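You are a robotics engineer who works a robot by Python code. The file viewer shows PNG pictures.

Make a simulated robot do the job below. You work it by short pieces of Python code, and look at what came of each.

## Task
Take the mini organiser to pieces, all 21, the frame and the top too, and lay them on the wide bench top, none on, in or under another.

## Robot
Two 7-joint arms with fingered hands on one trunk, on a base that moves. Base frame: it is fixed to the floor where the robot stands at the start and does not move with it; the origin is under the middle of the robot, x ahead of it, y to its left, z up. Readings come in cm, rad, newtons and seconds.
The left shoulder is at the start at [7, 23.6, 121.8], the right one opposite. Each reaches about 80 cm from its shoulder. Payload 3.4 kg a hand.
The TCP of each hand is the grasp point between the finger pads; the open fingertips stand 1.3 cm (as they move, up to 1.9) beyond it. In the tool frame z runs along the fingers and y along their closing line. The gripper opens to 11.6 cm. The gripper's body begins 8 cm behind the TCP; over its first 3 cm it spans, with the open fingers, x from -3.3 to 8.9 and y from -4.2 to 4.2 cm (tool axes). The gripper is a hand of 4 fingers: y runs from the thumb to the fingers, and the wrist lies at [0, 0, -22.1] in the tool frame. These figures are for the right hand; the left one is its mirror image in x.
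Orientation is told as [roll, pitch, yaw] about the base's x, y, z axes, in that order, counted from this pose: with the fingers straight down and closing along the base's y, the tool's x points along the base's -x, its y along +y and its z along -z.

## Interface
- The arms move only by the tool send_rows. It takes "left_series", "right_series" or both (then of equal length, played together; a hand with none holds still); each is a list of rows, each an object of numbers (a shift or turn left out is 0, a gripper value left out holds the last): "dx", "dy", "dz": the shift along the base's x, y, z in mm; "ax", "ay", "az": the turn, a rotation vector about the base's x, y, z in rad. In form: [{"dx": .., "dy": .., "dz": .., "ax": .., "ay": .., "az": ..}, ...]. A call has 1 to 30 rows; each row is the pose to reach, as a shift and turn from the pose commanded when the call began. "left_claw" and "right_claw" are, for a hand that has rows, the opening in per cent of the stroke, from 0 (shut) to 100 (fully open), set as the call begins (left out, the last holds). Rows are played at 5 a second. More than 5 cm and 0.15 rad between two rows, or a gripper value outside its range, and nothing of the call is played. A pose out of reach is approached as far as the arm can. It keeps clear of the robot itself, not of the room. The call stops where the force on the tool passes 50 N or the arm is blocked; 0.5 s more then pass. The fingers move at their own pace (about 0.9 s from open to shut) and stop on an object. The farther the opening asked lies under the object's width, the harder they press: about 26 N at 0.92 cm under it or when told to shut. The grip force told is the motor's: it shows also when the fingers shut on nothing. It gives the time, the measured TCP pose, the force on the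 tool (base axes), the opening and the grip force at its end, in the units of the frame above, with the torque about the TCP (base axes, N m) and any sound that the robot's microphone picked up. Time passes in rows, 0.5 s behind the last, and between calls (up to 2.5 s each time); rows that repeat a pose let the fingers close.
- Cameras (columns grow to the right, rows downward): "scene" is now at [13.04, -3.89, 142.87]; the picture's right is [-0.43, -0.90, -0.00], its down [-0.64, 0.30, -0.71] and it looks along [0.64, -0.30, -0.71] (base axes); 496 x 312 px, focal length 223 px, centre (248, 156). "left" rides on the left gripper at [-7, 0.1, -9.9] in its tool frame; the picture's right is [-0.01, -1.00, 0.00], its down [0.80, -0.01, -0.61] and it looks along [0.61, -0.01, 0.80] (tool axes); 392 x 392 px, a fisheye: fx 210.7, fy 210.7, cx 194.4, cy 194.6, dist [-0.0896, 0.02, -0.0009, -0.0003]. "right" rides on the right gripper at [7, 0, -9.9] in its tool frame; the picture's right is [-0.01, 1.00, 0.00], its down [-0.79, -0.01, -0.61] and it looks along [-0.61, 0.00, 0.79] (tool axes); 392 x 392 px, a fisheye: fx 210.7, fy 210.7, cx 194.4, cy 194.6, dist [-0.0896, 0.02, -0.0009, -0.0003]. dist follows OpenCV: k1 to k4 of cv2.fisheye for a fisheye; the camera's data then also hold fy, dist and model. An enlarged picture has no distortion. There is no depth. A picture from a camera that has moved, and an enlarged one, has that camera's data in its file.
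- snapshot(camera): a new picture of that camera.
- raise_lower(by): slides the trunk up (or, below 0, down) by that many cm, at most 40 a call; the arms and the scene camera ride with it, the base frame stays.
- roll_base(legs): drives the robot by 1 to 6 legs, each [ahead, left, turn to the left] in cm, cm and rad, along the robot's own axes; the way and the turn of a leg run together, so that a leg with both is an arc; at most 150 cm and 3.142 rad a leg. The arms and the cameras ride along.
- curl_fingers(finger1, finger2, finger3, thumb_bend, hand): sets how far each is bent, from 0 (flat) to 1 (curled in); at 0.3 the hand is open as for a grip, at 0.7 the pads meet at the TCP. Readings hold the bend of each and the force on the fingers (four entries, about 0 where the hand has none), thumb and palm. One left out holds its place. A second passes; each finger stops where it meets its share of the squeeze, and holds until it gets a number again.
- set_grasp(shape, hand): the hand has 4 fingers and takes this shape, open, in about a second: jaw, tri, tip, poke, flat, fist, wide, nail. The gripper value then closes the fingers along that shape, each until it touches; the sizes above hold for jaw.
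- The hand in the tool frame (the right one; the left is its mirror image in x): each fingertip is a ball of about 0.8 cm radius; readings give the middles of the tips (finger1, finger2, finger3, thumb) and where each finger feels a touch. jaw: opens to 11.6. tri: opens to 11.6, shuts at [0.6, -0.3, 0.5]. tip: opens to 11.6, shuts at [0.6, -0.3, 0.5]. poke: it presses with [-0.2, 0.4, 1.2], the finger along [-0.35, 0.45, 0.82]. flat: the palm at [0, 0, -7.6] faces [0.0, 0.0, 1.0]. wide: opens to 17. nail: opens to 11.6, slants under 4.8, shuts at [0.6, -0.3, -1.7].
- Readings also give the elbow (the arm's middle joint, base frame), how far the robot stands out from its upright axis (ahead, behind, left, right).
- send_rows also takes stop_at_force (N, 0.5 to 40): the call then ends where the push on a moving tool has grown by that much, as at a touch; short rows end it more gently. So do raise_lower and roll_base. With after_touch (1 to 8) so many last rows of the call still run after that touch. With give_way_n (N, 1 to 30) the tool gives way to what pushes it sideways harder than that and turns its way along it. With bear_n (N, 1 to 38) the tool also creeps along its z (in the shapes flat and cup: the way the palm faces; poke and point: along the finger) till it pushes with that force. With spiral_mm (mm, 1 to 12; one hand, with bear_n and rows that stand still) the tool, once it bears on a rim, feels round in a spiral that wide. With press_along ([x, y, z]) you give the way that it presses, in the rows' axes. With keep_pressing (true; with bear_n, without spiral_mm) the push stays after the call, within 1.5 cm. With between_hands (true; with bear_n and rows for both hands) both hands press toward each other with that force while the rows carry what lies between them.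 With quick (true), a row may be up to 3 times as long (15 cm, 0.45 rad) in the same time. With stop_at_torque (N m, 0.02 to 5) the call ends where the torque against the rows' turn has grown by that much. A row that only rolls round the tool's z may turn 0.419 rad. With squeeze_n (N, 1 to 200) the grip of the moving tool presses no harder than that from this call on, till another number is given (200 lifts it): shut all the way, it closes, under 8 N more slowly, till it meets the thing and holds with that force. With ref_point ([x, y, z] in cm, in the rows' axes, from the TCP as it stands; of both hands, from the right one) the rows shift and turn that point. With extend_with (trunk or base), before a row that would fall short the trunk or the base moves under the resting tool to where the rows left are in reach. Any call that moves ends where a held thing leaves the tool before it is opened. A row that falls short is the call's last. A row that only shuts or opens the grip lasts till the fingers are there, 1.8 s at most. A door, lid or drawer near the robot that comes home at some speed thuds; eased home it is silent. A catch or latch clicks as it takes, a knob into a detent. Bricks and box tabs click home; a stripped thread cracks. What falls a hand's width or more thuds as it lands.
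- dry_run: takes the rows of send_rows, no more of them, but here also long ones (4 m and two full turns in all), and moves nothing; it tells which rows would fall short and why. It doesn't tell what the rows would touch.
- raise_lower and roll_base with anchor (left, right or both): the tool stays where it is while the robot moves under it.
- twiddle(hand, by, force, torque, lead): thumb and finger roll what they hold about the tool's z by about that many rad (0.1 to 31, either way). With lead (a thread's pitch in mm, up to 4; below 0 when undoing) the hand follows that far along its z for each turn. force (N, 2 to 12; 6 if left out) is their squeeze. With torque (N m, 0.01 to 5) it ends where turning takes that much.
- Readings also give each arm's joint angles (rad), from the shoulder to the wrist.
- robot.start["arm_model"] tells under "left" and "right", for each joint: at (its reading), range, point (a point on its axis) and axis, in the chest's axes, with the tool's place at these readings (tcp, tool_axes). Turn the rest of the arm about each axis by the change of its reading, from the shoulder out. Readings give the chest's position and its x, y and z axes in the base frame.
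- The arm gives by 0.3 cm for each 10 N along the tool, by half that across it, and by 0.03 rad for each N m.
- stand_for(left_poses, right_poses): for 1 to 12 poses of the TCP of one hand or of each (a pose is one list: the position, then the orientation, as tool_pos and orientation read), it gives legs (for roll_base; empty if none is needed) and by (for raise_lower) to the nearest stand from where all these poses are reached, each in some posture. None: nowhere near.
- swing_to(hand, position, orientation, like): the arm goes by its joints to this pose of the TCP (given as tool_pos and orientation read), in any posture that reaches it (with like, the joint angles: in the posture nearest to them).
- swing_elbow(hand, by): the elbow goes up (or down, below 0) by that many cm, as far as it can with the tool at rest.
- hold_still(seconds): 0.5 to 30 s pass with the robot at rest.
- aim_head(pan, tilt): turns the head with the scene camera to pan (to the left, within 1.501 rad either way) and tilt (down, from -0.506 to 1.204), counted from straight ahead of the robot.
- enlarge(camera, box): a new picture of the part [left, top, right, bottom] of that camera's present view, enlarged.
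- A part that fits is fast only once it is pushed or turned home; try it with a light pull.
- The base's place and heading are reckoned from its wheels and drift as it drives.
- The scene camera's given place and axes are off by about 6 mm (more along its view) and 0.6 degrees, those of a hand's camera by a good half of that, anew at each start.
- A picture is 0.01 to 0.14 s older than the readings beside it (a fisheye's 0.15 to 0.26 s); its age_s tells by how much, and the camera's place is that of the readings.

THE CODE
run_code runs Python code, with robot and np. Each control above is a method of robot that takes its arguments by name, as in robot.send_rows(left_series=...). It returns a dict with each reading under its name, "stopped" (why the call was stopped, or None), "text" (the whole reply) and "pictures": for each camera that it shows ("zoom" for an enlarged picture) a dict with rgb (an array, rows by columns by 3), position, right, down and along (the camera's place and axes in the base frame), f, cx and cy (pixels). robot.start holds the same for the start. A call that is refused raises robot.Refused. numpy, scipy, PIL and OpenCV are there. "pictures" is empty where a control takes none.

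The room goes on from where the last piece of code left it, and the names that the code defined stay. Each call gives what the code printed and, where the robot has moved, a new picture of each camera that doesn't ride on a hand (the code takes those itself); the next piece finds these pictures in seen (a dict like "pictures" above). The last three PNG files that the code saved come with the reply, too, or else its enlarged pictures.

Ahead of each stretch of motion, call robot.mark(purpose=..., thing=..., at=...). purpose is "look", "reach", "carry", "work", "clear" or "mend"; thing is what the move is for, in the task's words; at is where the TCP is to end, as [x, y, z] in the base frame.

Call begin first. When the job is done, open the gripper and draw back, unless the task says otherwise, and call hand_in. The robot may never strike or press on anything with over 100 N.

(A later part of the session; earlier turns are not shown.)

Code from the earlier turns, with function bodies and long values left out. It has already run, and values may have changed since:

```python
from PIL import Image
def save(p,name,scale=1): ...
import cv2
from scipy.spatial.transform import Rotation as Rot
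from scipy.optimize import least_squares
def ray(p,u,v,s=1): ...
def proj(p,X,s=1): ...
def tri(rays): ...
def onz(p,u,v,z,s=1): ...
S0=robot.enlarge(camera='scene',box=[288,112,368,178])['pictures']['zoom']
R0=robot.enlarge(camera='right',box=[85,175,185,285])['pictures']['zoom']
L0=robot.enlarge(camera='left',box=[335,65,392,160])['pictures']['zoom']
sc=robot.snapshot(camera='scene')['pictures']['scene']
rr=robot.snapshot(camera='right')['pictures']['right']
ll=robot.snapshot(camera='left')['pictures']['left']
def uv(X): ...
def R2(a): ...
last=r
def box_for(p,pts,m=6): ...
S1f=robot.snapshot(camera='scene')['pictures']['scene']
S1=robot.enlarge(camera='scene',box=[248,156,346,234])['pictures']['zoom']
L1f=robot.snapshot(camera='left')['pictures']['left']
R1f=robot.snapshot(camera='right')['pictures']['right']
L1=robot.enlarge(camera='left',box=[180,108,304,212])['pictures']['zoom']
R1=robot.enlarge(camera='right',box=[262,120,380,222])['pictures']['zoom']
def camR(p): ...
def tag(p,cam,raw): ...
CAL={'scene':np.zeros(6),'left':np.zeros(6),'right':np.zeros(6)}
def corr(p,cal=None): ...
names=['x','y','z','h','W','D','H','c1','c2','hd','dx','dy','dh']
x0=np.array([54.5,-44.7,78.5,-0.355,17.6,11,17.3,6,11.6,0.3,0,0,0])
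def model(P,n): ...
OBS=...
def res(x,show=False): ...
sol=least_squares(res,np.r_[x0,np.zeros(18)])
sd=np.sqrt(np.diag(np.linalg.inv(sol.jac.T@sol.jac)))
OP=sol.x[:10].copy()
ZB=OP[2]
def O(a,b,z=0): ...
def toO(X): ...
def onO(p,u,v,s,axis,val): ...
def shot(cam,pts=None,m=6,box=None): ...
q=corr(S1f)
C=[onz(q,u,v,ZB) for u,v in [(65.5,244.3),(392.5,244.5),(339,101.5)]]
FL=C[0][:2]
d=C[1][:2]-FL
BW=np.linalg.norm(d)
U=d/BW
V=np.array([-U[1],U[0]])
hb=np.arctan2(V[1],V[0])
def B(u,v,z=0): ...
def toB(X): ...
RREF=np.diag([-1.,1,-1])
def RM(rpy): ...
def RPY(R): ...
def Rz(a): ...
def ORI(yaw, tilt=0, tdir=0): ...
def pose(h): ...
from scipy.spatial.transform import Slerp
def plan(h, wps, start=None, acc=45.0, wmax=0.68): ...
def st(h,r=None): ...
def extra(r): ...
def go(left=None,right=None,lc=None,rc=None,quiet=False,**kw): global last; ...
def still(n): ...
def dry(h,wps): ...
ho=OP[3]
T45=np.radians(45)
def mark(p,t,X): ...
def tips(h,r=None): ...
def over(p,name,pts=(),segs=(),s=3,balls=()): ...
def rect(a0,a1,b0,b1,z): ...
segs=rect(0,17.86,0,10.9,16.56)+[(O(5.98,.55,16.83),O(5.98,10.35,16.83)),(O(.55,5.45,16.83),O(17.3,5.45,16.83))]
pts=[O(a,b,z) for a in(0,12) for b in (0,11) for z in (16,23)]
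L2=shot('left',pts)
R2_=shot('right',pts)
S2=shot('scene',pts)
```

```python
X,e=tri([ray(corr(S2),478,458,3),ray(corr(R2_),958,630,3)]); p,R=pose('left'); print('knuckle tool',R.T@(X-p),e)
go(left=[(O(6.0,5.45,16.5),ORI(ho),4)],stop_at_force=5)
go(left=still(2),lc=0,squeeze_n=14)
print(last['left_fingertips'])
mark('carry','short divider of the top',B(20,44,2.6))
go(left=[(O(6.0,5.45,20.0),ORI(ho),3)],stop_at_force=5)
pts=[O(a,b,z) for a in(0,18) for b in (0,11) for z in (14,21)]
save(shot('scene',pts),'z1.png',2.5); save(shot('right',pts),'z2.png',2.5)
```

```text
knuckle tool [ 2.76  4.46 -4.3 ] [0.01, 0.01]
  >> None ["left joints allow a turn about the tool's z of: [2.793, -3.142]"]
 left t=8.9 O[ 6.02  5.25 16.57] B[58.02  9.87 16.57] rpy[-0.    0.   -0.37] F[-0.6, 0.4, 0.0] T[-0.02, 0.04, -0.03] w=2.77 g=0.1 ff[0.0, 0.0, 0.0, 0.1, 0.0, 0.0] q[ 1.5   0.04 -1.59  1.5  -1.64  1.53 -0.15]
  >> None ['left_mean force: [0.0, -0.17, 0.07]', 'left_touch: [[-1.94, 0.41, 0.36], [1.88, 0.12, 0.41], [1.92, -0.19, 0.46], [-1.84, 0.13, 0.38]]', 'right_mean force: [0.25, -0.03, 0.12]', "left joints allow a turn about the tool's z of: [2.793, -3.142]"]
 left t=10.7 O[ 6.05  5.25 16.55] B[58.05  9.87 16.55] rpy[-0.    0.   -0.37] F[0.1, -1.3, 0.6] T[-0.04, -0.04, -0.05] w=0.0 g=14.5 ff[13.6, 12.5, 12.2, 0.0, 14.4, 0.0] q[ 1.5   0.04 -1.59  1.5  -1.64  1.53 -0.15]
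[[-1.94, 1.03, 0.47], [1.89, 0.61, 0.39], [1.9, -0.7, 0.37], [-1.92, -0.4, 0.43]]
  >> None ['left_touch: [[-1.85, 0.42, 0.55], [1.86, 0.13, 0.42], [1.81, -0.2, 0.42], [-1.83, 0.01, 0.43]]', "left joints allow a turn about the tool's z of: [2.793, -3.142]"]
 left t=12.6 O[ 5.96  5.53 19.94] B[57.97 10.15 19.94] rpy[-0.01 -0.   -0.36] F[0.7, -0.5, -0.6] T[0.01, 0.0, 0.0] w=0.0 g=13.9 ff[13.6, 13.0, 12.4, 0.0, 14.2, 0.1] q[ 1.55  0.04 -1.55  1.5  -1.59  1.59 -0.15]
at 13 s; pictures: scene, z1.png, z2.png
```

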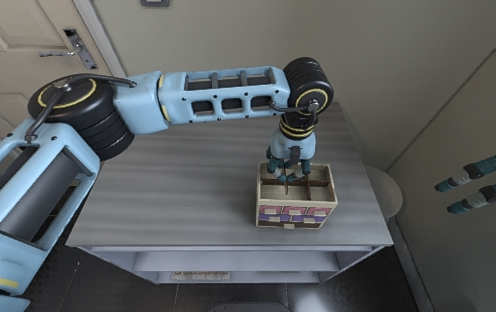

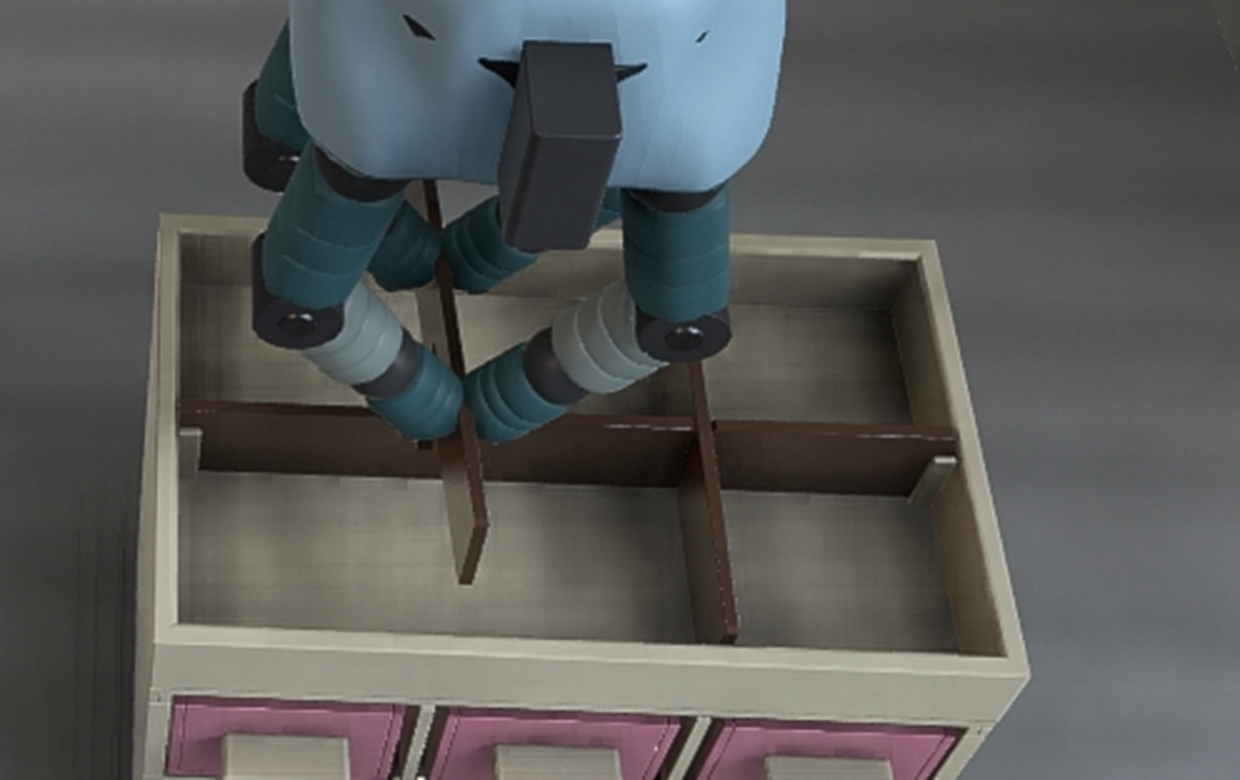

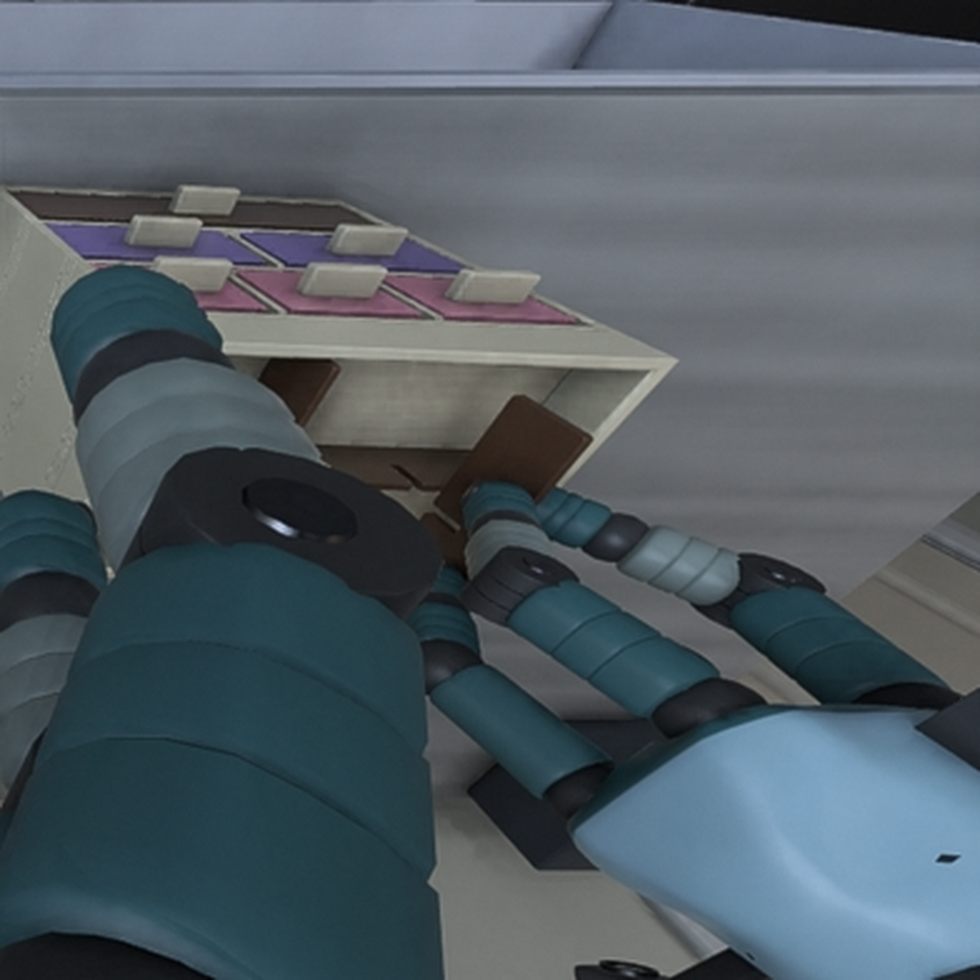

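```python
def extra(r):
    tx=[l for l in r['text'].split('\n') if not any(l.startswith(k+':') for k in robot.start) and 'joints allow' not in l and '_touch' not in l]
    if r['stopped'] or tx: print('  >>',r['stopped'],tx)
for sg in (1,-1):
    Rp=ORI(hb+sg*np.pi/2,T45,hb)
    rows=plan('left',[(O(5.0,6,23),ORI(ho),15,2),(B(21,42,6),Rp,23,3),(B(21,43,2.35),Rp,7)])
    print(len(rows),robot.dry_run(left_series=rows)['text'])
Rp=ORI(hb+np.pi/2,T45,hb)
go(left=[(O(5.0,6,23),ORI(ho),15,2),(B(21,42,6),Rp,23,3),(B(21,43,2.35),Rp,7)])
print(last['chest position'],last['left_elbow'],[toB(t) for t in tips('left')])
pts=[B(u,v,z) for u in(12,30) for v in (36,50) for z in (0,4)]
save(shot('scene',pts),'z1.png',2.5); save(shot('left',[B(u,v,z) for u in(15,27) for v in (40,47) for z in (0,4)]),'z2.png',2.5)
```

```text
21 every row is in reach
left fingertips at the last pose, as now bent (base frame): [[100.5, -25.5, 81.1], [99.5, -29.2, 81.4], [100.3, -29.5, 82.3], [101.3, -25.8, 82.1]]
20 every row is in reach
left fingertips at the last pose, as now bent (base frame): [[100.5, -29.5, 82.4], [101.4, -25.8, 82.2], [100.6, -25.5, 81.3], [99.6, -29.2, 81.5]]
 left t=18.5 O[-32.45  36.54   2.49] B[20.98 42.85  2.49] rpy[-0.78 -0.01  1.25] F[-0.7, -0.2, -0.2] T[0.01, 0.01, -0.01] w=0.0 g=14.0 ff[13.2, 13.0, 12.4, 0.0, 13.6, 0.1] q[ 1.08  0.44 -1.43  0.68 -2.21  0.46  0.56]
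[21.72, -31.95, 121.81] [60.13, -9.8, 110.14] [array([19.06, 42.46,  1.59]), array([22.87, 42.69,  1.77]), array([22.89, 43.6 ,  2.71]), array([19.13, 43.6 ,  2.44])]
at 19 s; pictures: scene, z1.png, z2.png
```

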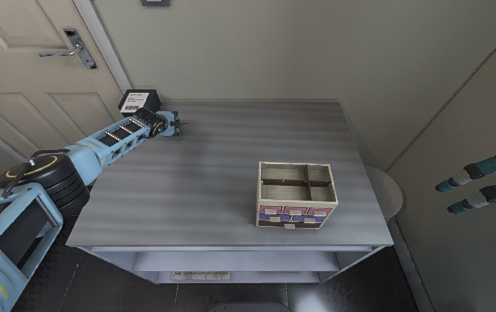

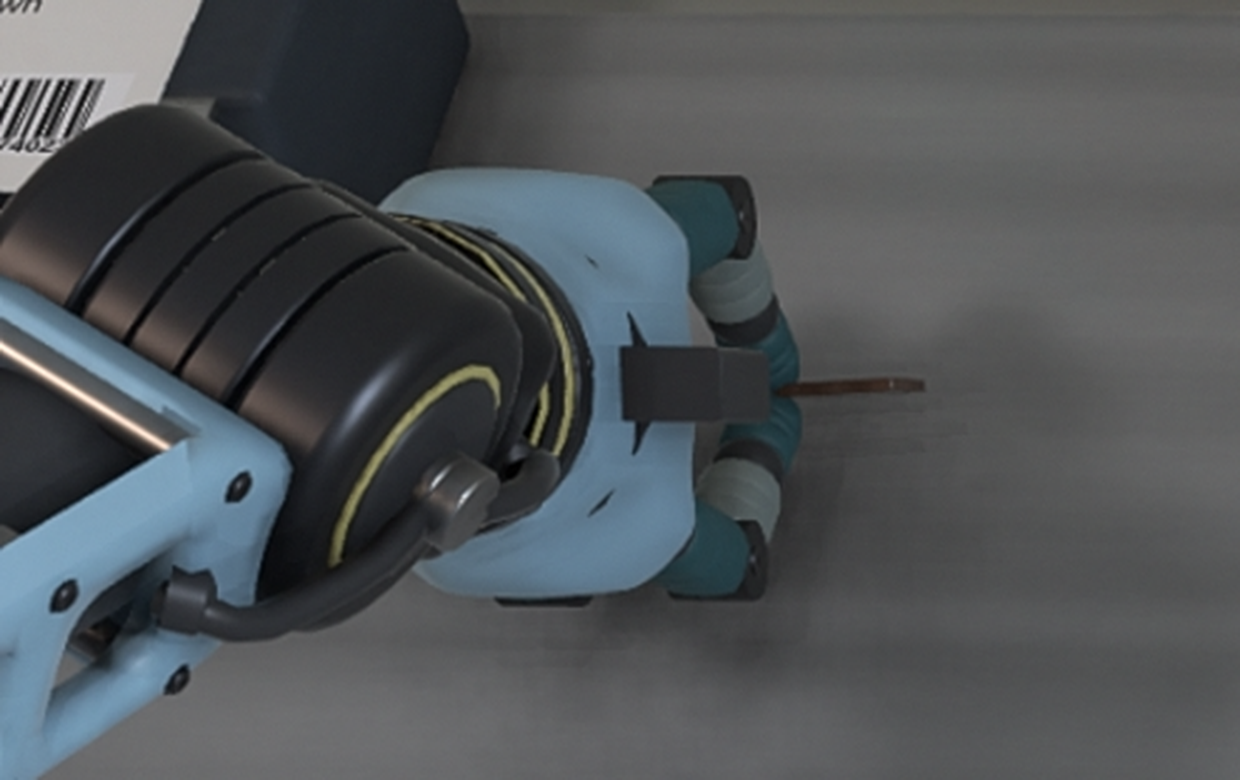

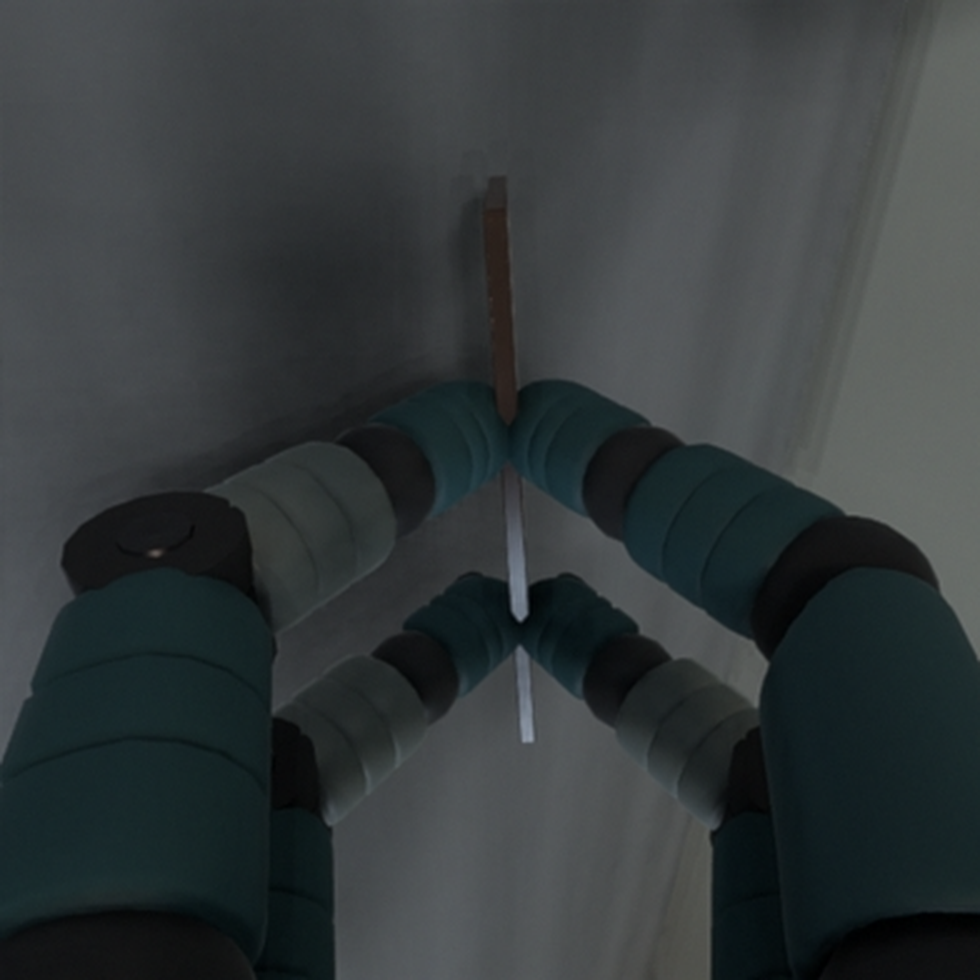

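```python
go(left=[(B(21,43,1.0),Rp,1.2)],stop_at_force=2.5)
print([toB(t) for t in tips('left')],last['left_fingertips'])
```

```text
>> stopped in row 7 (left hand): the force on the tool changed by as much as was asked; the commanded pose now lies on the row's line, as far along as the tool got ["stopped in row 7 (left hand): the force on the tool changed by as much as was asked; the commanded pose now lies on the row's line, as far along as the tool got"]
 left t=20.5 O[-32.54  36.81   1.53] B[20.9  43.13  1.53] rpy[-0.79  0.    1.26] F[-0.7, -0.1, 1.5] T[0.03, 0.01, 0.03] w=0.0 g=14.1 ff[13.8, 13.4, 12.6, 0.0, 15.0, 0.0] q[ 1.07  0.4  -1.42  0.6  -2.17  0.41  0.5 ]
[array([19.02, 42.81,  0.72]), array([22.79, 42.98,  0.82]), array([22.8 , 43.89,  1.76]), array([19.01, 43.85,  1.55])] [[-1.88, 0.79, 0.35], [1.89, 0.61, 0.39], [1.9, -0.7, 0.37], [-1.89, -0.53, 0.5]]
at 20 s; pictures: scene
```

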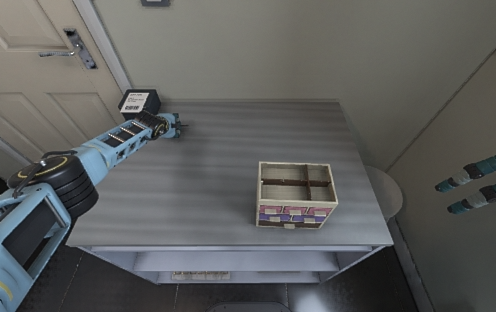

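```python
p,R=pose('left')
mark('clear','short divider of the top',B(21,39,6.5))
go(left=[(p+[0,0,0.6],None,6),(p+[0,0,0.6]-R[:,2]*1.2,None,3),(p+[0,0,0.6]-R[:,2]*5,None,10)],lc=14)
mark('reach','second short divider of the top',O(11.88,5.45,16.5))
go(left=[(O(4,9,25),ORI(ho,0.1,hb),23,6),(O(11.88,5.45,22),ORI(ho),20,2.5),(O(11.88,5.45,18.6),None,8)])
segs=rect(0,17.86,0,10.9,16.56)+[(O(11.88,.55,16.83),O(11.88,10.35,16.83)),(O(.55,5.45,16.83),O(17.3,5.45,16.83))]
pts=[O(a,b,z) for a in(5,18) for b in (0,11) for z in (16,20)]
over(shot('left',pts),'z1.png',segs=segs,balls=tips('left'),s=2)
pts=[B(u,v,z) for u in(12,30) for v in (36,50) for z in (0,4)]
save(shot('scene',pts),'z2.png',2)
```

```text
left t=22.2 O[-32.24  33.14   5.59] B[21.04 39.45  5.59] rpy[-0.79  0.    1.26] F[-0.1, 0.2, -0.9] T[-0.01, -0.03, -0.02] w=1.73 g=0.0 ff[0.1, 0.1, 0.0, 0.1, 0.1, 0.0] q[ 1.06  0.69 -1.41  1.13 -2.44  0.6   0.83]
 left t=27.3 O[11.9   5.4  18.57] B[63.89  9.76 18.57] rpy[-0.   -0.   -0.36] F[-0.1, -0.1, 0.5] T[0.03, -0.01, 0.01] w=1.75 g=0.0 ff[0.0, 0.0, 0.1, 0.0, 0.0, 0.0] q[ 1.51 -0.19 -1.55  1.25 -1.64  1.58 -0.18]
at 27 s; pictures: scene, z1.png, z2.png
```

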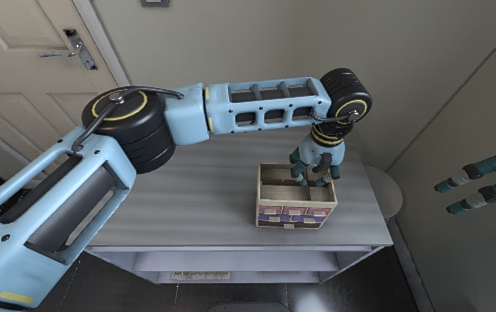

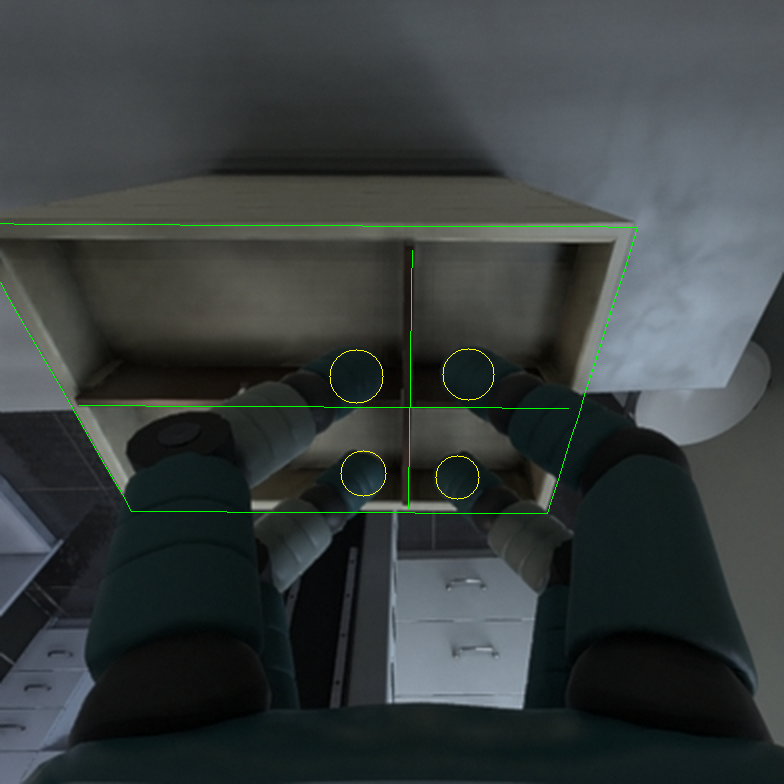

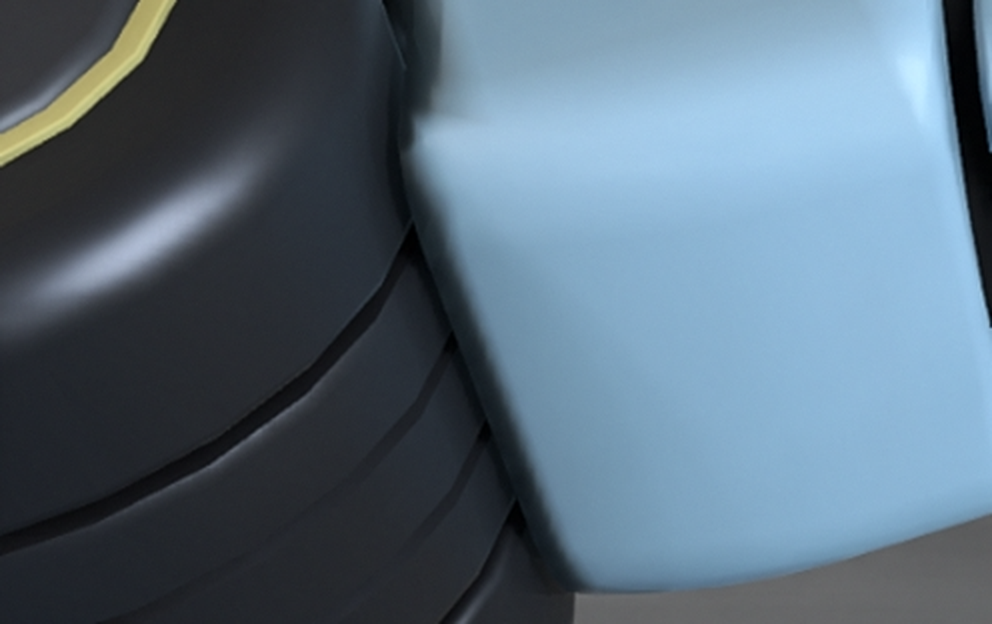

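```python
go(left=[(O(11.82,5.45,16.5),ORI(ho),4)],stop_at_force=5)
go(left=still(1),lc=0,squeeze_n=12)
mark('carry','second short divider of the top',B(34,43,2.1))
go(left=[(O(11.82,5.45,19.8),ORI(ho),3)],stop_at_force=5)
pts=[O(a,b,z) for a in(5,18) for b in (0,11) for z in (14,21)]
save(shot('scene',pts),'z1.png',2)
pts=[B(u,v,z) for u in(10,32) for v in (36,52) for z in (0,4)]
p=shot('right',pts); over(p,'z2.png',segs=[(B(16,43),B(26,43)),(B(16,46),B(26,46))],s=2)
for vv in (43,):
    rows=plan('left',[(O(9,7,23),ORI(ho),15,2),(B(34,vv-1,6),Rp,23,3),(B(34,vv,2.1),Rp,7)])
    print(len(rows),robot.dry_run(left_series=rows)['text'])
```

```text
left t=28.6 O[11.81  5.61 16.51] B[63.81  9.97 16.51] rpy[-0.   -0.   -0.36] F[-0.8, -0.4, 1.2] T[-0.01, 0.02, 0.01] w=1.75 g=0.1 ff[0.1, 0.1, 0.0, 0.0, 0.0, 0.1] q[ 1.48 -0.19 -1.58  1.24 -1.66  1.54 -0.18]
  >> None ['left_mean force: [0.11, -0.34, 0.3]', 'right_mean force: [0.18, -0.12, 0.04]']
 left t=30.1 O[11.84  5.61 16.49] B[63.84  9.96 16.49] rpy[-0.   -0.   -0.36] F[-0.7, -0.8, 0.4] T[0.01, -0.01, 0.0] w=0.0 g=11.7 ff[10.8, 10.0, 10.1, 0.1, 11.6, 0.1] q[ 1.48 -0.19 -1.58  1.24 -1.66  1.54 -0.18]
 left t=32.0 O[11.73  5.39 19.77] B[63.72  9.76 19.77] rpy[-0.   -0.   -0.36] F[0.0, 0.2, 0.7] T[-0.01, 0.0, -0.01] w=0.0 g=11.5 ff[11.2, 10.2, 9.8, 0.0, 11.8, 0.1] q[ 1.53 -0.18 -1.53  1.26 -1.62  1.6  -0.18]
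21 every row is in reach
left fingertips at the last pose, as now bent (base frame): [[96.5, -37.9, 81.0], [95.5, -41.6, 81.2], [96.4, -41.9, 82.1], [97.4, -38.2, 81.9]]
at 32 s; pictures: scene, z1.png, z2.png
```

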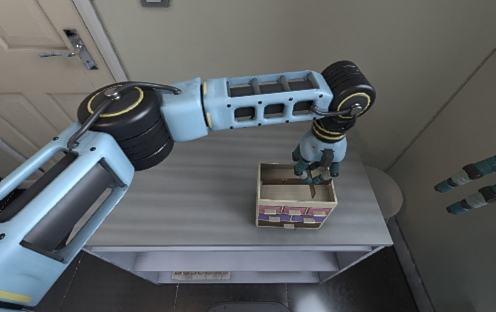

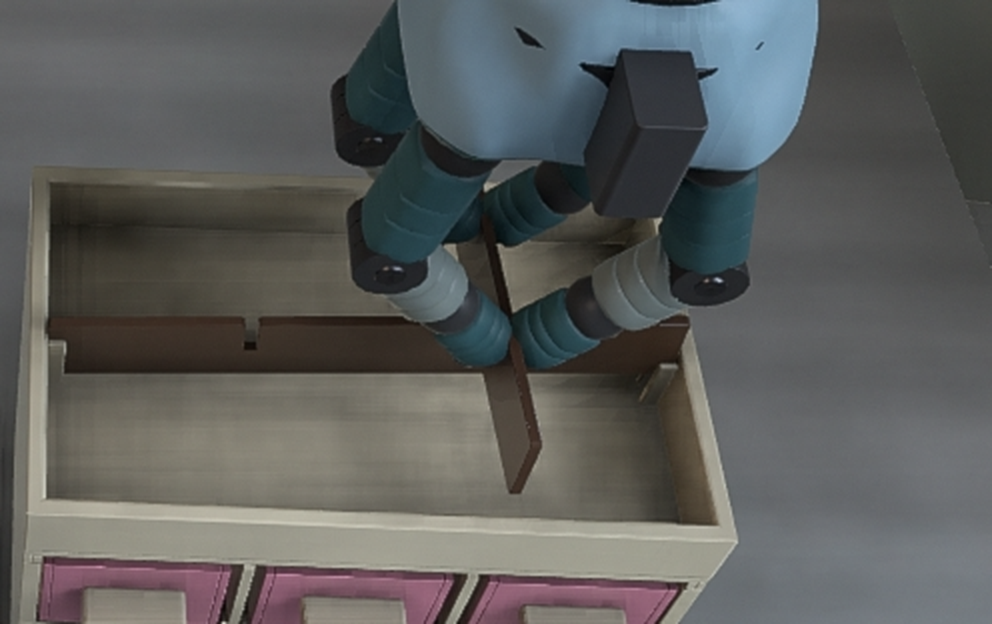

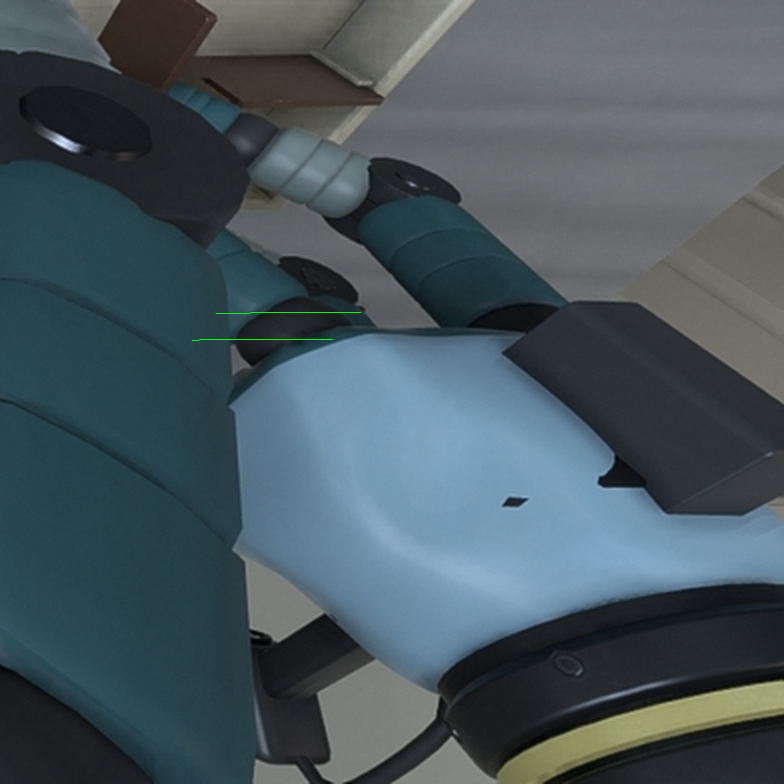

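```python
go(left=[(O(9,7,23),ORI(ho),15,2),(B(34.5,42,6),Rp,23,3),(B(34.5,43,2.05),Rp,7)])
pts=[B(u,v,z) for u in(12,42) for v in (36,50) for z in (0,4)]
save(shot('scene',pts),'z1.png',2); save(shot('left'),'z2.png',2)
```

```text
left t=36.9 O[-19.01  37.41   2.08] B[34.44 43.12  2.08] rpy[-0.78  0.01  1.26] F[-0.3, 0.6, -0.6] T[0.01, -0.02, -0.02] w=0.0 g=11.8 ff[11.6, 9.8, 9.6, 0.0, 11.7, 0.0] q[ 1.1   0.15 -1.49  0.56 -2.45  0.54  0.88]
at 37 s; pictures: scene, z1.png, z2.png
```

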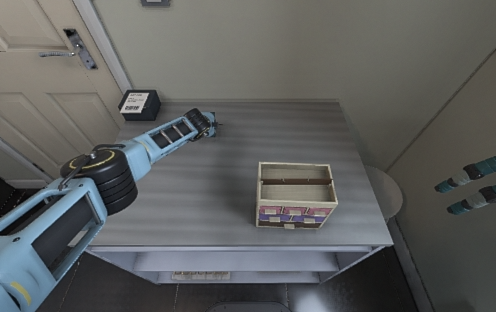

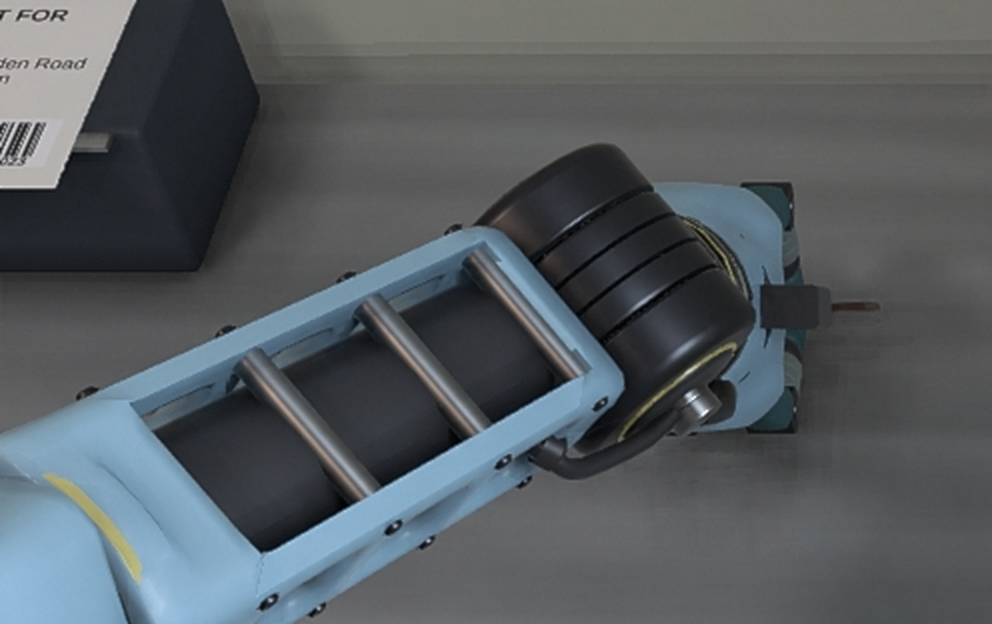

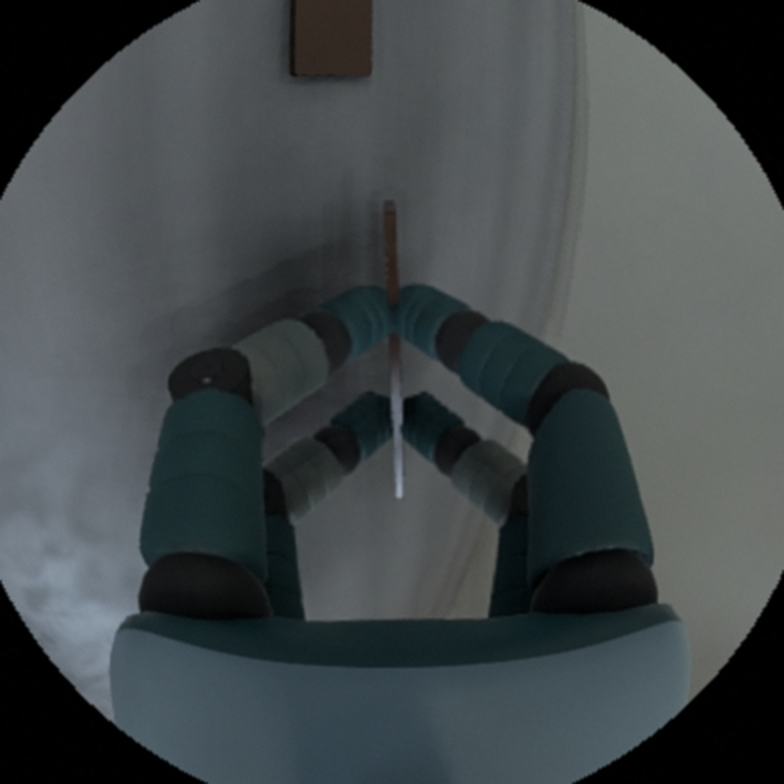

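```python
p,R=pose('left')
HP=np.pi/2
mark('clear','second short divider of the top',B(30,14,17))
go(left=[(p+[0,0,0.1]-R[:,2]*1.5,None,2.5),(p-R[:,2]*7,None,12,3),(B(30,14,17),ORI(ho+HP),20)],lc=14)
mark('reach','long divider of the top',O(8.93,5.45,16.5))
w=[(O(9.5,5.2,24),ORI(ho+HP),23,4),(O(8.93,5.45,18.8),None,10)]
print(robot.dry_run(right_series=plan('right',w))['text'])
go(right=w,rc=14)
segs=rect(0,17.86,0,10.9,16.56)+[(O(.55,5.45,16.83),O(17.3,5.45,16.83))]
pts=[O(a,b,z) for a in(0,18) for b in (0,11) for z in (16,20)]
over(shot('right',pts),'z1.png',segs=segs,balls=tips('right'),s=2.5)
pts=[B(u,v,z) for u in(12,42) for v in (36,50) for z in (0,4)]
over(shot('scene',pts),'z2.png',segs=[(B(16,42),B(40,42)),(B(16,45),B(40,45))],s=2)
pts=[O(a,b,z) for a in(0,18) for b in (0,11) for z in (0,17)]
save(shot('left'),'z3.png',2)
```

```text
left t=40.4 O[-22.07   7.94  17.06] B[30.07 13.81 17.06] rpy[-0.01  0.    1.21] F[0.6, -0.9, 0.4] T[-0.01, -0.01, -0.01] w=1.58 g=0.2 ff[0.0, 0.0, 0.1, 0.1, 0.1, 0.0] q[ 1.32  0.92 -1.38  1.94 -1.72  1.61  0.96]
every row is in reach
right fingertips at the last pose, as now bent (base frame): [[49.4, -54.5, 98.1], [50.8, -51.0, 98.1], [63.1, -55.6, 98.1], [61.8, -59.2, 98.1]]
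 right t=45.2 O[ 9.03  5.39 18.73] B[61.02  9.87 18.73] rpy[ 0.   -0.    1.21] F[0.0, 0.7, -0.1] T[0.0, -0.01, 0.0] w=1.51 g=0.1 ff[0.0, 0.0, 0.0, 0.1, 0.1, 0.0] q[-1.02  2.55  0.95  2.04 -1.27  1.13  1.29]
at 45 s; pictures: scene, z1.png, z2.png, z3.png
```

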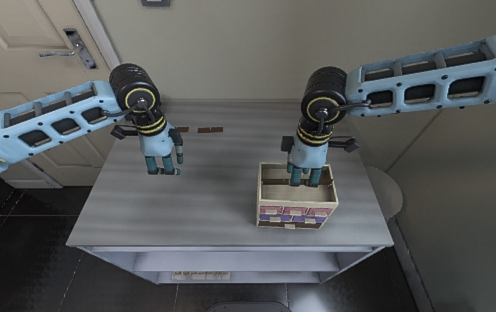

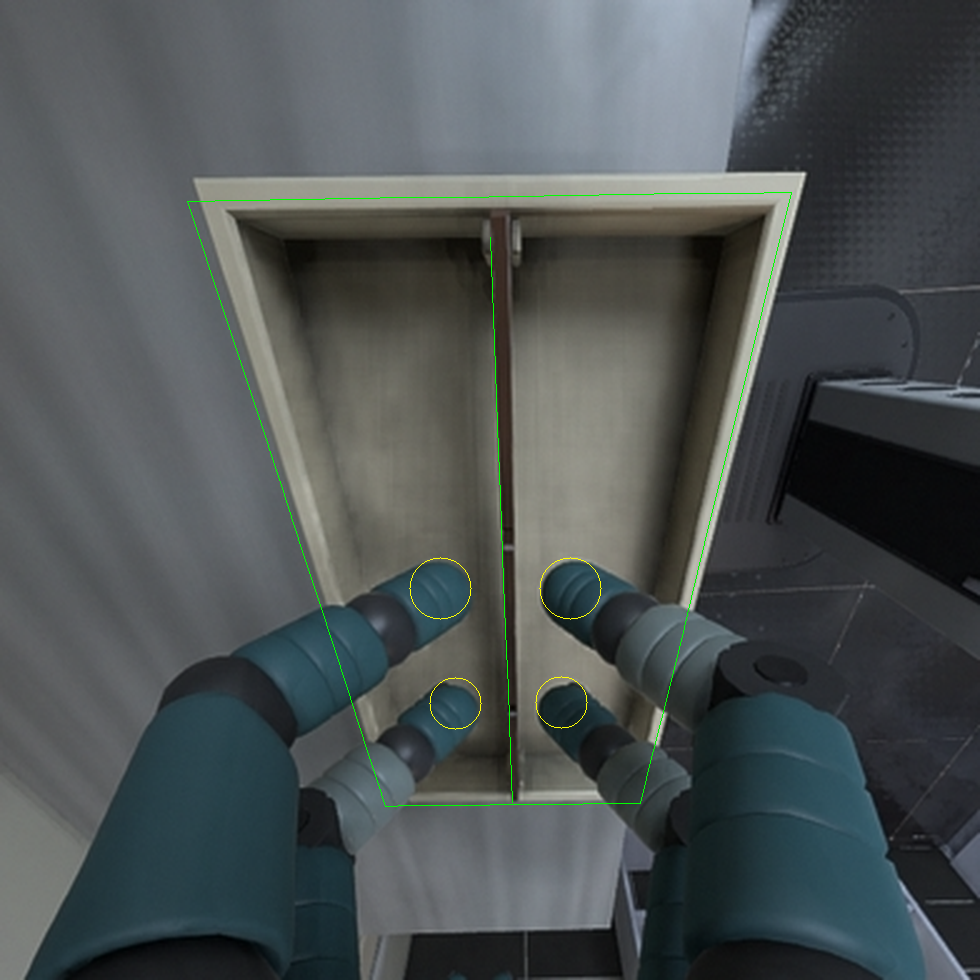

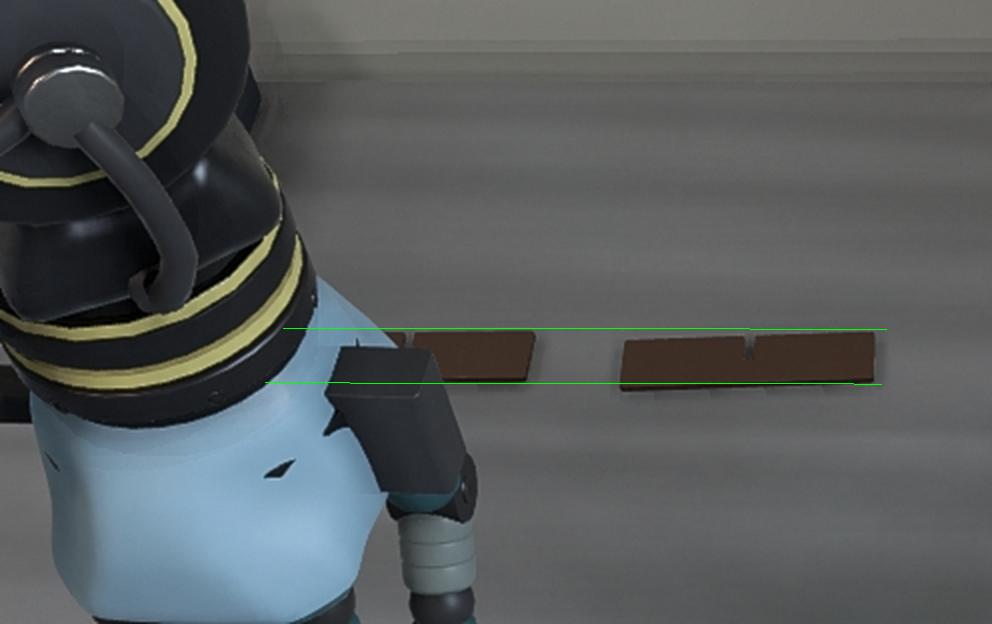

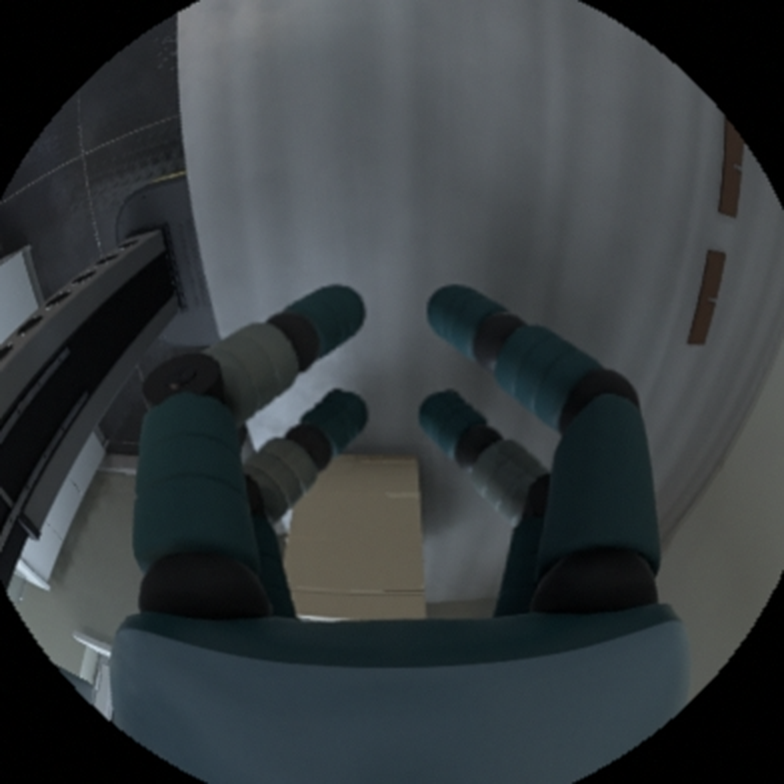

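```python
print(last['right_elbow'],toB(np.array(last['right_elbow'])))
go(right=[(O(9.1,5.3,16.5),ORI(ho+HP),4)],stop_at_force=5)
go(right=still(1),rc=0,squeeze_n=12)
print(last['right_fingertips'])
mark('carry','long divider of the top',B(74,43,2.1))
go(right=[(O(9.1,5.3,19.8),ORI(ho+HP),3)],stop_at_force=5)
pts=[O(a,b,z) for a in(0,18) for b in (0,11) for z in (14,21)]
save(shot('scene',pts),'z1.png',2)
w=[(O(9.5,9,22),ORI(ho+HP),15,2),(B(72,36,10),ORI(hb+HP,0.65,hb),23,5),(B(74,43,2.05),Rp,10)]
rows=plan('right',w); print(len(rows),robot.dry_run(right_series=rows)['text'])
```

```text
[37.27, -75.69, 133.0] [86.38 -1.87 53.25]
 right t=46.6 O[ 9.04  5.21 16.6 ] B[61.03  9.7  16.6 ] rpy[ 0.   -0.    1.21] F[-1.0, 0.2, 0.0] T[-0.02, 0.0, 0.03] w=1.51 g=0.1 ff[0.0, 0.0, 0.1, 0.1, 0.0, 0.0] q[-1.07  2.56  0.93  2.04 -1.32  1.09  1.31]
  >> None ['left_mean force: [-0.12, -0.06, -0.04]', 'right_mean force: [0.43, -0.26, 0.03]']
 right t=47.9 O[ 8.99  5.25 16.63] B[60.98  9.74 16.63] rpy[ 0.   -0.    1.22] F[1.3, 0.3, 0.3] T[-0.01, -0.01, -0.03] w=0.03 g=12.1 ff[11.1, 10.1, 11.5, 0.1, 10.6, 0.0] q[-1.07  2.56  0.93  2.04 -1.32  1.09  1.3 ]
[[1.87, 0.73, 0.42], [-1.96, 0.69, 0.36], [-1.88, -0.69, 0.49], [1.95, -0.72, 0.41]]
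 right t=49.7 O[ 9.27  5.34 19.81] B[61.26  9.82 19.81] rpy[0.   0.01 1.21] F[-0.2, 0.0, 0.2] T[-0.03, -0.01, 0.02] w=0.03 g=12.2 ff[11.0, 11.4, 11.4, 0.1, 11.1, 0.0] q[-1.02  2.54  0.98  2.04 -1.26  1.17  1.28]
16 right hand would fall short: row 7, 8, 9, 10, 11, 12, 13, 14, 15, 16 (row 7: joint 1, 2 at its end (1 is at the shoulder); short by 2.1 cm and 0.052 rad; another posture of the arm reaches the last pose; with extend_with the robot looks for a place from which the rows are in reach)
right fingertips at the last pose, as now bent (base frame): [[83.0, -79.4, 81.0], [84.1, -75.8, 81.0], [85.1, -76.1, 82.0], [83.9, -79.7, 82.0]]
at 50 s; pictures: scene, z1.png
```

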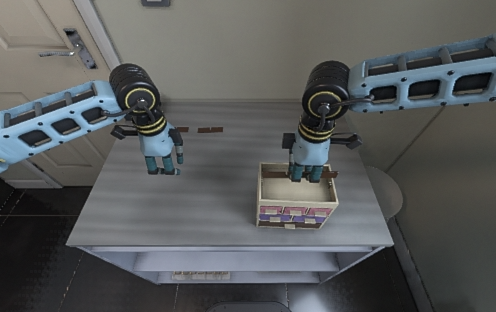

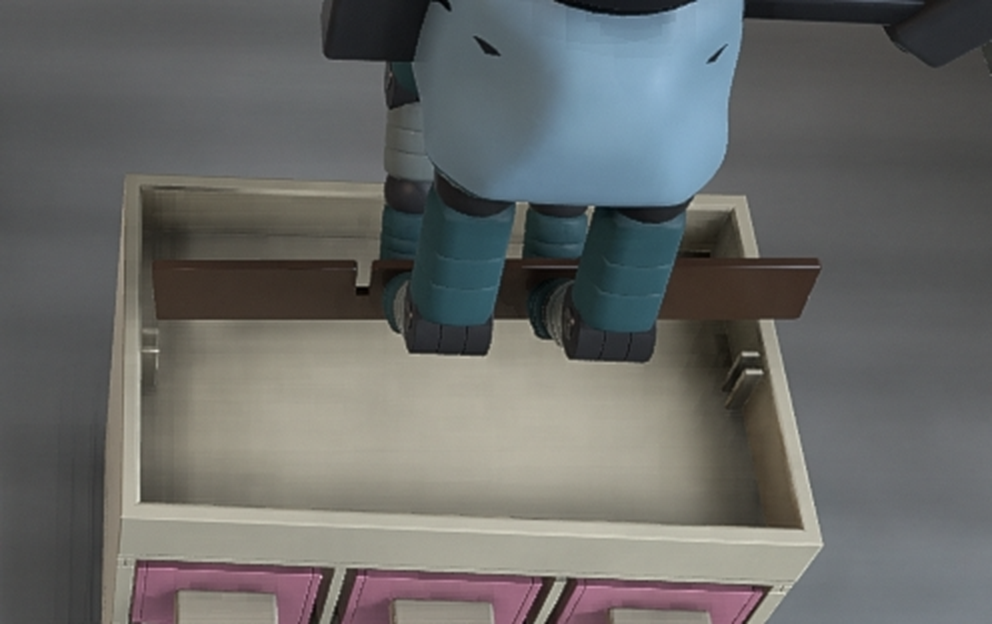

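```python
AM=robot.start['arm_model']
def fk(h,q,full=False):
    m=AM[h]; Rr=np.eye(3); t=np.zeros(3); pts=[]
    for i in range(7):
        pnt=np.array(m['point'][i]); ax=np.array(m['axis'][i]); ax=ax/np.linalg.norm(ax)
        pts.append(Rr@pnt+t)
        Ri=Rot.from_rotvec(ax*(q[i]-m['at'][i])).as_matrix(); t=Rr@(pnt-Ri@pnt)+t; Rr=Rr@Ri
    Cx=np.array(last['chest axes']).T; 
    if Cx[1,0]*np.sin(last['robot x, y, heading'][2])<0: Cx=Cx.T
    c=np.array(last['chest position']); p=Cx@(Rr@np.array(m['tcp'])+t)+c; Rt=Cx@Rr@np.array(m['tool_axes']).T
    return (p,Rt,[Cx@x+c for x in pts]) if full else (p,Rt)
q0=np.array(last['right_joint angles']); print(fk('right',q0)[0],pose('right')[0],RPY(fk('right',q0)[1]))
def ik(h,p,R,like,w=0.3):
    lo,hi=np.array(AM[h]['range']).T
    def f(q):
        a,b=fk(h,q); return np.r_[(a-p)*3,Rot.from_matrix(b@R.T).as_rotvec()*60,(q-like)*w]
    s=least_squares(f,np.clip(like,lo+0.06,hi-0.06),bounds=(lo+0.05,hi-0.05)); return s.x,np.linalg.norm(s.fun[:6])
def swingcheck(h,qa,qb):
    P=[fk(h,qa+(qb-qa)*s) for s in np.linspace(0,1,21)]; X=np.array([p[0] for p in P]); d=X[-1]-X[0]; 
    t=np.clip((X-X[0])@d/max(d@d,1e-6),0,1); dev=np.linalg.norm(X-X[0]-np.outer(t,d),axis=1).max()
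    return round(dev,1),round(min(X[0,2],X[-1,2])-X[:,2].min(),1),np.array([toB(x) for x in X[::4]])
for tgtp,Rt in [(B(74,30,24),ORI(hb+HP,0.4,hb)),(B(76,36,14),ORI(hb+HP,0.6,hb)),(B(85,15,24),ORI(hb+HP)),(B(80,25,20),ORI(hb+HP,0.3,hb))]:
  for like in ([1.1,0.7,-1.2,1.4,-1.7,1.0,2.0],[0.6,0.9,-0.8,1.5,-1.7,1.0,2.0]):
    qb,e=ik('right',tgtp,Rt,np.array(like)); print(toB(tgtp),qb,round(e,2)); print(swingcheck('right',q0,qb))
```

```text
[ 56.03 -55.05  99.54] [ 56.17 -55.44  99.56] [0.   0.01 1.21]
[74. 30. 24.] [ 1.47  0.85 -1.36  1.57 -1.9   1.4   0.72] 0.0
(np.float64(27.8), np.float64(0.7), array([[60.93,  9.56, 19.79],
       [82.59, 17.94, 27.59],
       [96.32, 16.14, 27.99],
       [96.12, 17.3 , 21.72],
       [85.52, 23.69, 19.14],
       [74.  , 30.  , 24.  ]]))
[74. 30. 24.] [ 1.27  0.8  -1.08  1.57 -2.04  1.52  0.67] 0.0
(np.float64(28.3), np.float64(0.5), array([[60.93,  9.56, 19.79],
       [82.04, 18.2 , 27.7 ],
       [96.3 , 16.59, 28.61],
       [97.51, 17.16, 22.53],
       [87.58, 23.38, 19.33],
       [74.  , 30.  , 24.  ]]))
[76. 36. 14.] [ 1.33  0.8  -1.52  1.39 -2.11  0.94  0.76] 0.0
(np.float64(32.2), np.float64(3.8), array([[ 60.93,   9.56,  19.79],
       [ 83.76,  19.84,  26.4 ],
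       [ 99.85,  18.49,  25.11],
       [100.62,  19.6 ,  15.78],
       [ 89.15,  27.14,  10.2 ],
       [ 76.  ,  36.  ,  14.  ]]))
[76. 36. 14.] [ 1.11  0.77 -1.19  1.39 -2.25  1.06  0.66] 0.0
(np.float64(32.8), np.float64(3.1), array([[ 60.93,   9.56,  19.79],
       [ 82.85,  20.24,  26.67],
       [ 99.5 ,  19.35,  26.32],
       [102.23,  19.81,  17.56],
       [ 91.78,  26.94,  11.12],
       [ 76.  ,  36.  ,  14.  ]]))
[85. 15. 24.] [ 1.32  1.24 -1.15  1.8  -1.61  1.76  0.54] 0.0
(np.float64(13.0), np.float64(0.0), array([[60.93,  9.56, 19.79],
       [80.18, 15.37, 27.09],
       [93.07, 12.35, 29.89],
       [96.27,  9.69, 26.57],
       [91.76, 11.34, 23.16],
       [85.  , 15.  , 24.  ]]))
[85. 15. 24.] [ 1.04  1.17 -0.8   1.8  -1.71  1.87  0.53] 0.0
(np.float64(12.4), np.float64(0.0), array([[60.93,  9.56, 19.79],
       [79.1 , 15.5 , 26.87],
       [91.88, 13.09, 29.92],
       [96.02, 10.28, 27.21],
       [92.43, 11.37, 23.72],
       [85.  , 15.  , 24.  ]]))
[80. 25. 20.] [ 1.34  1.06 -1.31  1.7  -1.85  1.4   0.63] 0.0
(np.float64(21.3), np.float64(1.6), array([[60.93,  9.56, 19.79],
       [81.24, 17.15, 26.71],
       [94.99, 15.28, 27.98],
       [97.14, 14.7 , 22.58],
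       [89.74, 19.13, 18.39],
       [80.  , 25.  , 20.  ]]))
[80. 25. 20.] [ 1.09  1.   -0.98  1.7  -1.97  1.52  0.59] 0.0
(np.float64(21.2), np.float64(1.2), array([[60.93,  9.56, 19.79],
       [80.36, 17.35, 26.64],
       [94.27, 15.94, 28.34],
       [97.65, 14.99, 23.44],
       [91.17, 18.95, 18.88],
       [80.  , 25.  , 20.  ]]))
at 50 s; pictures: none, as the robot has not moved
```

```python
go(right=[(O(11,5.6,25),ORI(ho+HP),15)])
tg=B(86,22,23); Rt=ORI(hb+HP,0.25,hb)
qb,e=ik('right',tg,Rt,np.array([1.3,1.1,-1.2,1.7,-1.8,1.5,0.6])); print(qb,e,swingcheck('right',np.array(last['right_joint angles']),qb))
last=robot.swing_to(hand='right',position=[float(x) for x in tg],orientation=[float(x) for x in RPY(Rt)],like=[float(x) for x in qb]); extra(last); st('right')
w=[(B(77,41,6),Rp,23,3),(B(76,43,2.05),Rp,7)]
rows=plan('right',w); t=robot.dry_run(right_series=rows)['text']; print(len(rows),t)
if t.startswith('every'): go(right=rows)
save(shot('right'),'z1.png',2)
```

```text
right t=50.9 O[10.85  5.64 24.87] B[62.85 10.04 24.87] rpy[-0.   -0.    1.21] F[-0.2, 0.3, 0.1] T[0.04, -0.02, 0.0] w=0.03 g=11.9 ff[11.0, 11.4, 11.5, 0.0, 11.0, 0.1] q[-0.92  2.44  1.03  2.05 -1.17  1.28  1.2 ]
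[ 1.31  1.21 -1.18  1.72 -1.76  1.5   0.48] 0.00034573677963387756 (np.float64(14.6), np.float64(0.6), array([[62.6 ,  9.74, 24.96],
       [80.  , 15.61, 30.47],
       [92.63, 14.39, 31.62],
       [96.59, 13.67, 27.35],
       [92.77, 16.87, 23.07],
       [86.  , 22.  , 23.  ]]))
Traceback (most recent call last):
  File "code22", line 5, in <module>
    last=robot.swing_to(hand='right',position=[float(x) for x in tg],orientation=[float(x) for x in RPY(Rt)],like=[float(x) for x in qb]); extra(last); st('right')
Refused: it found no way there; nothing moved
at 51 s; pictures: scene
```

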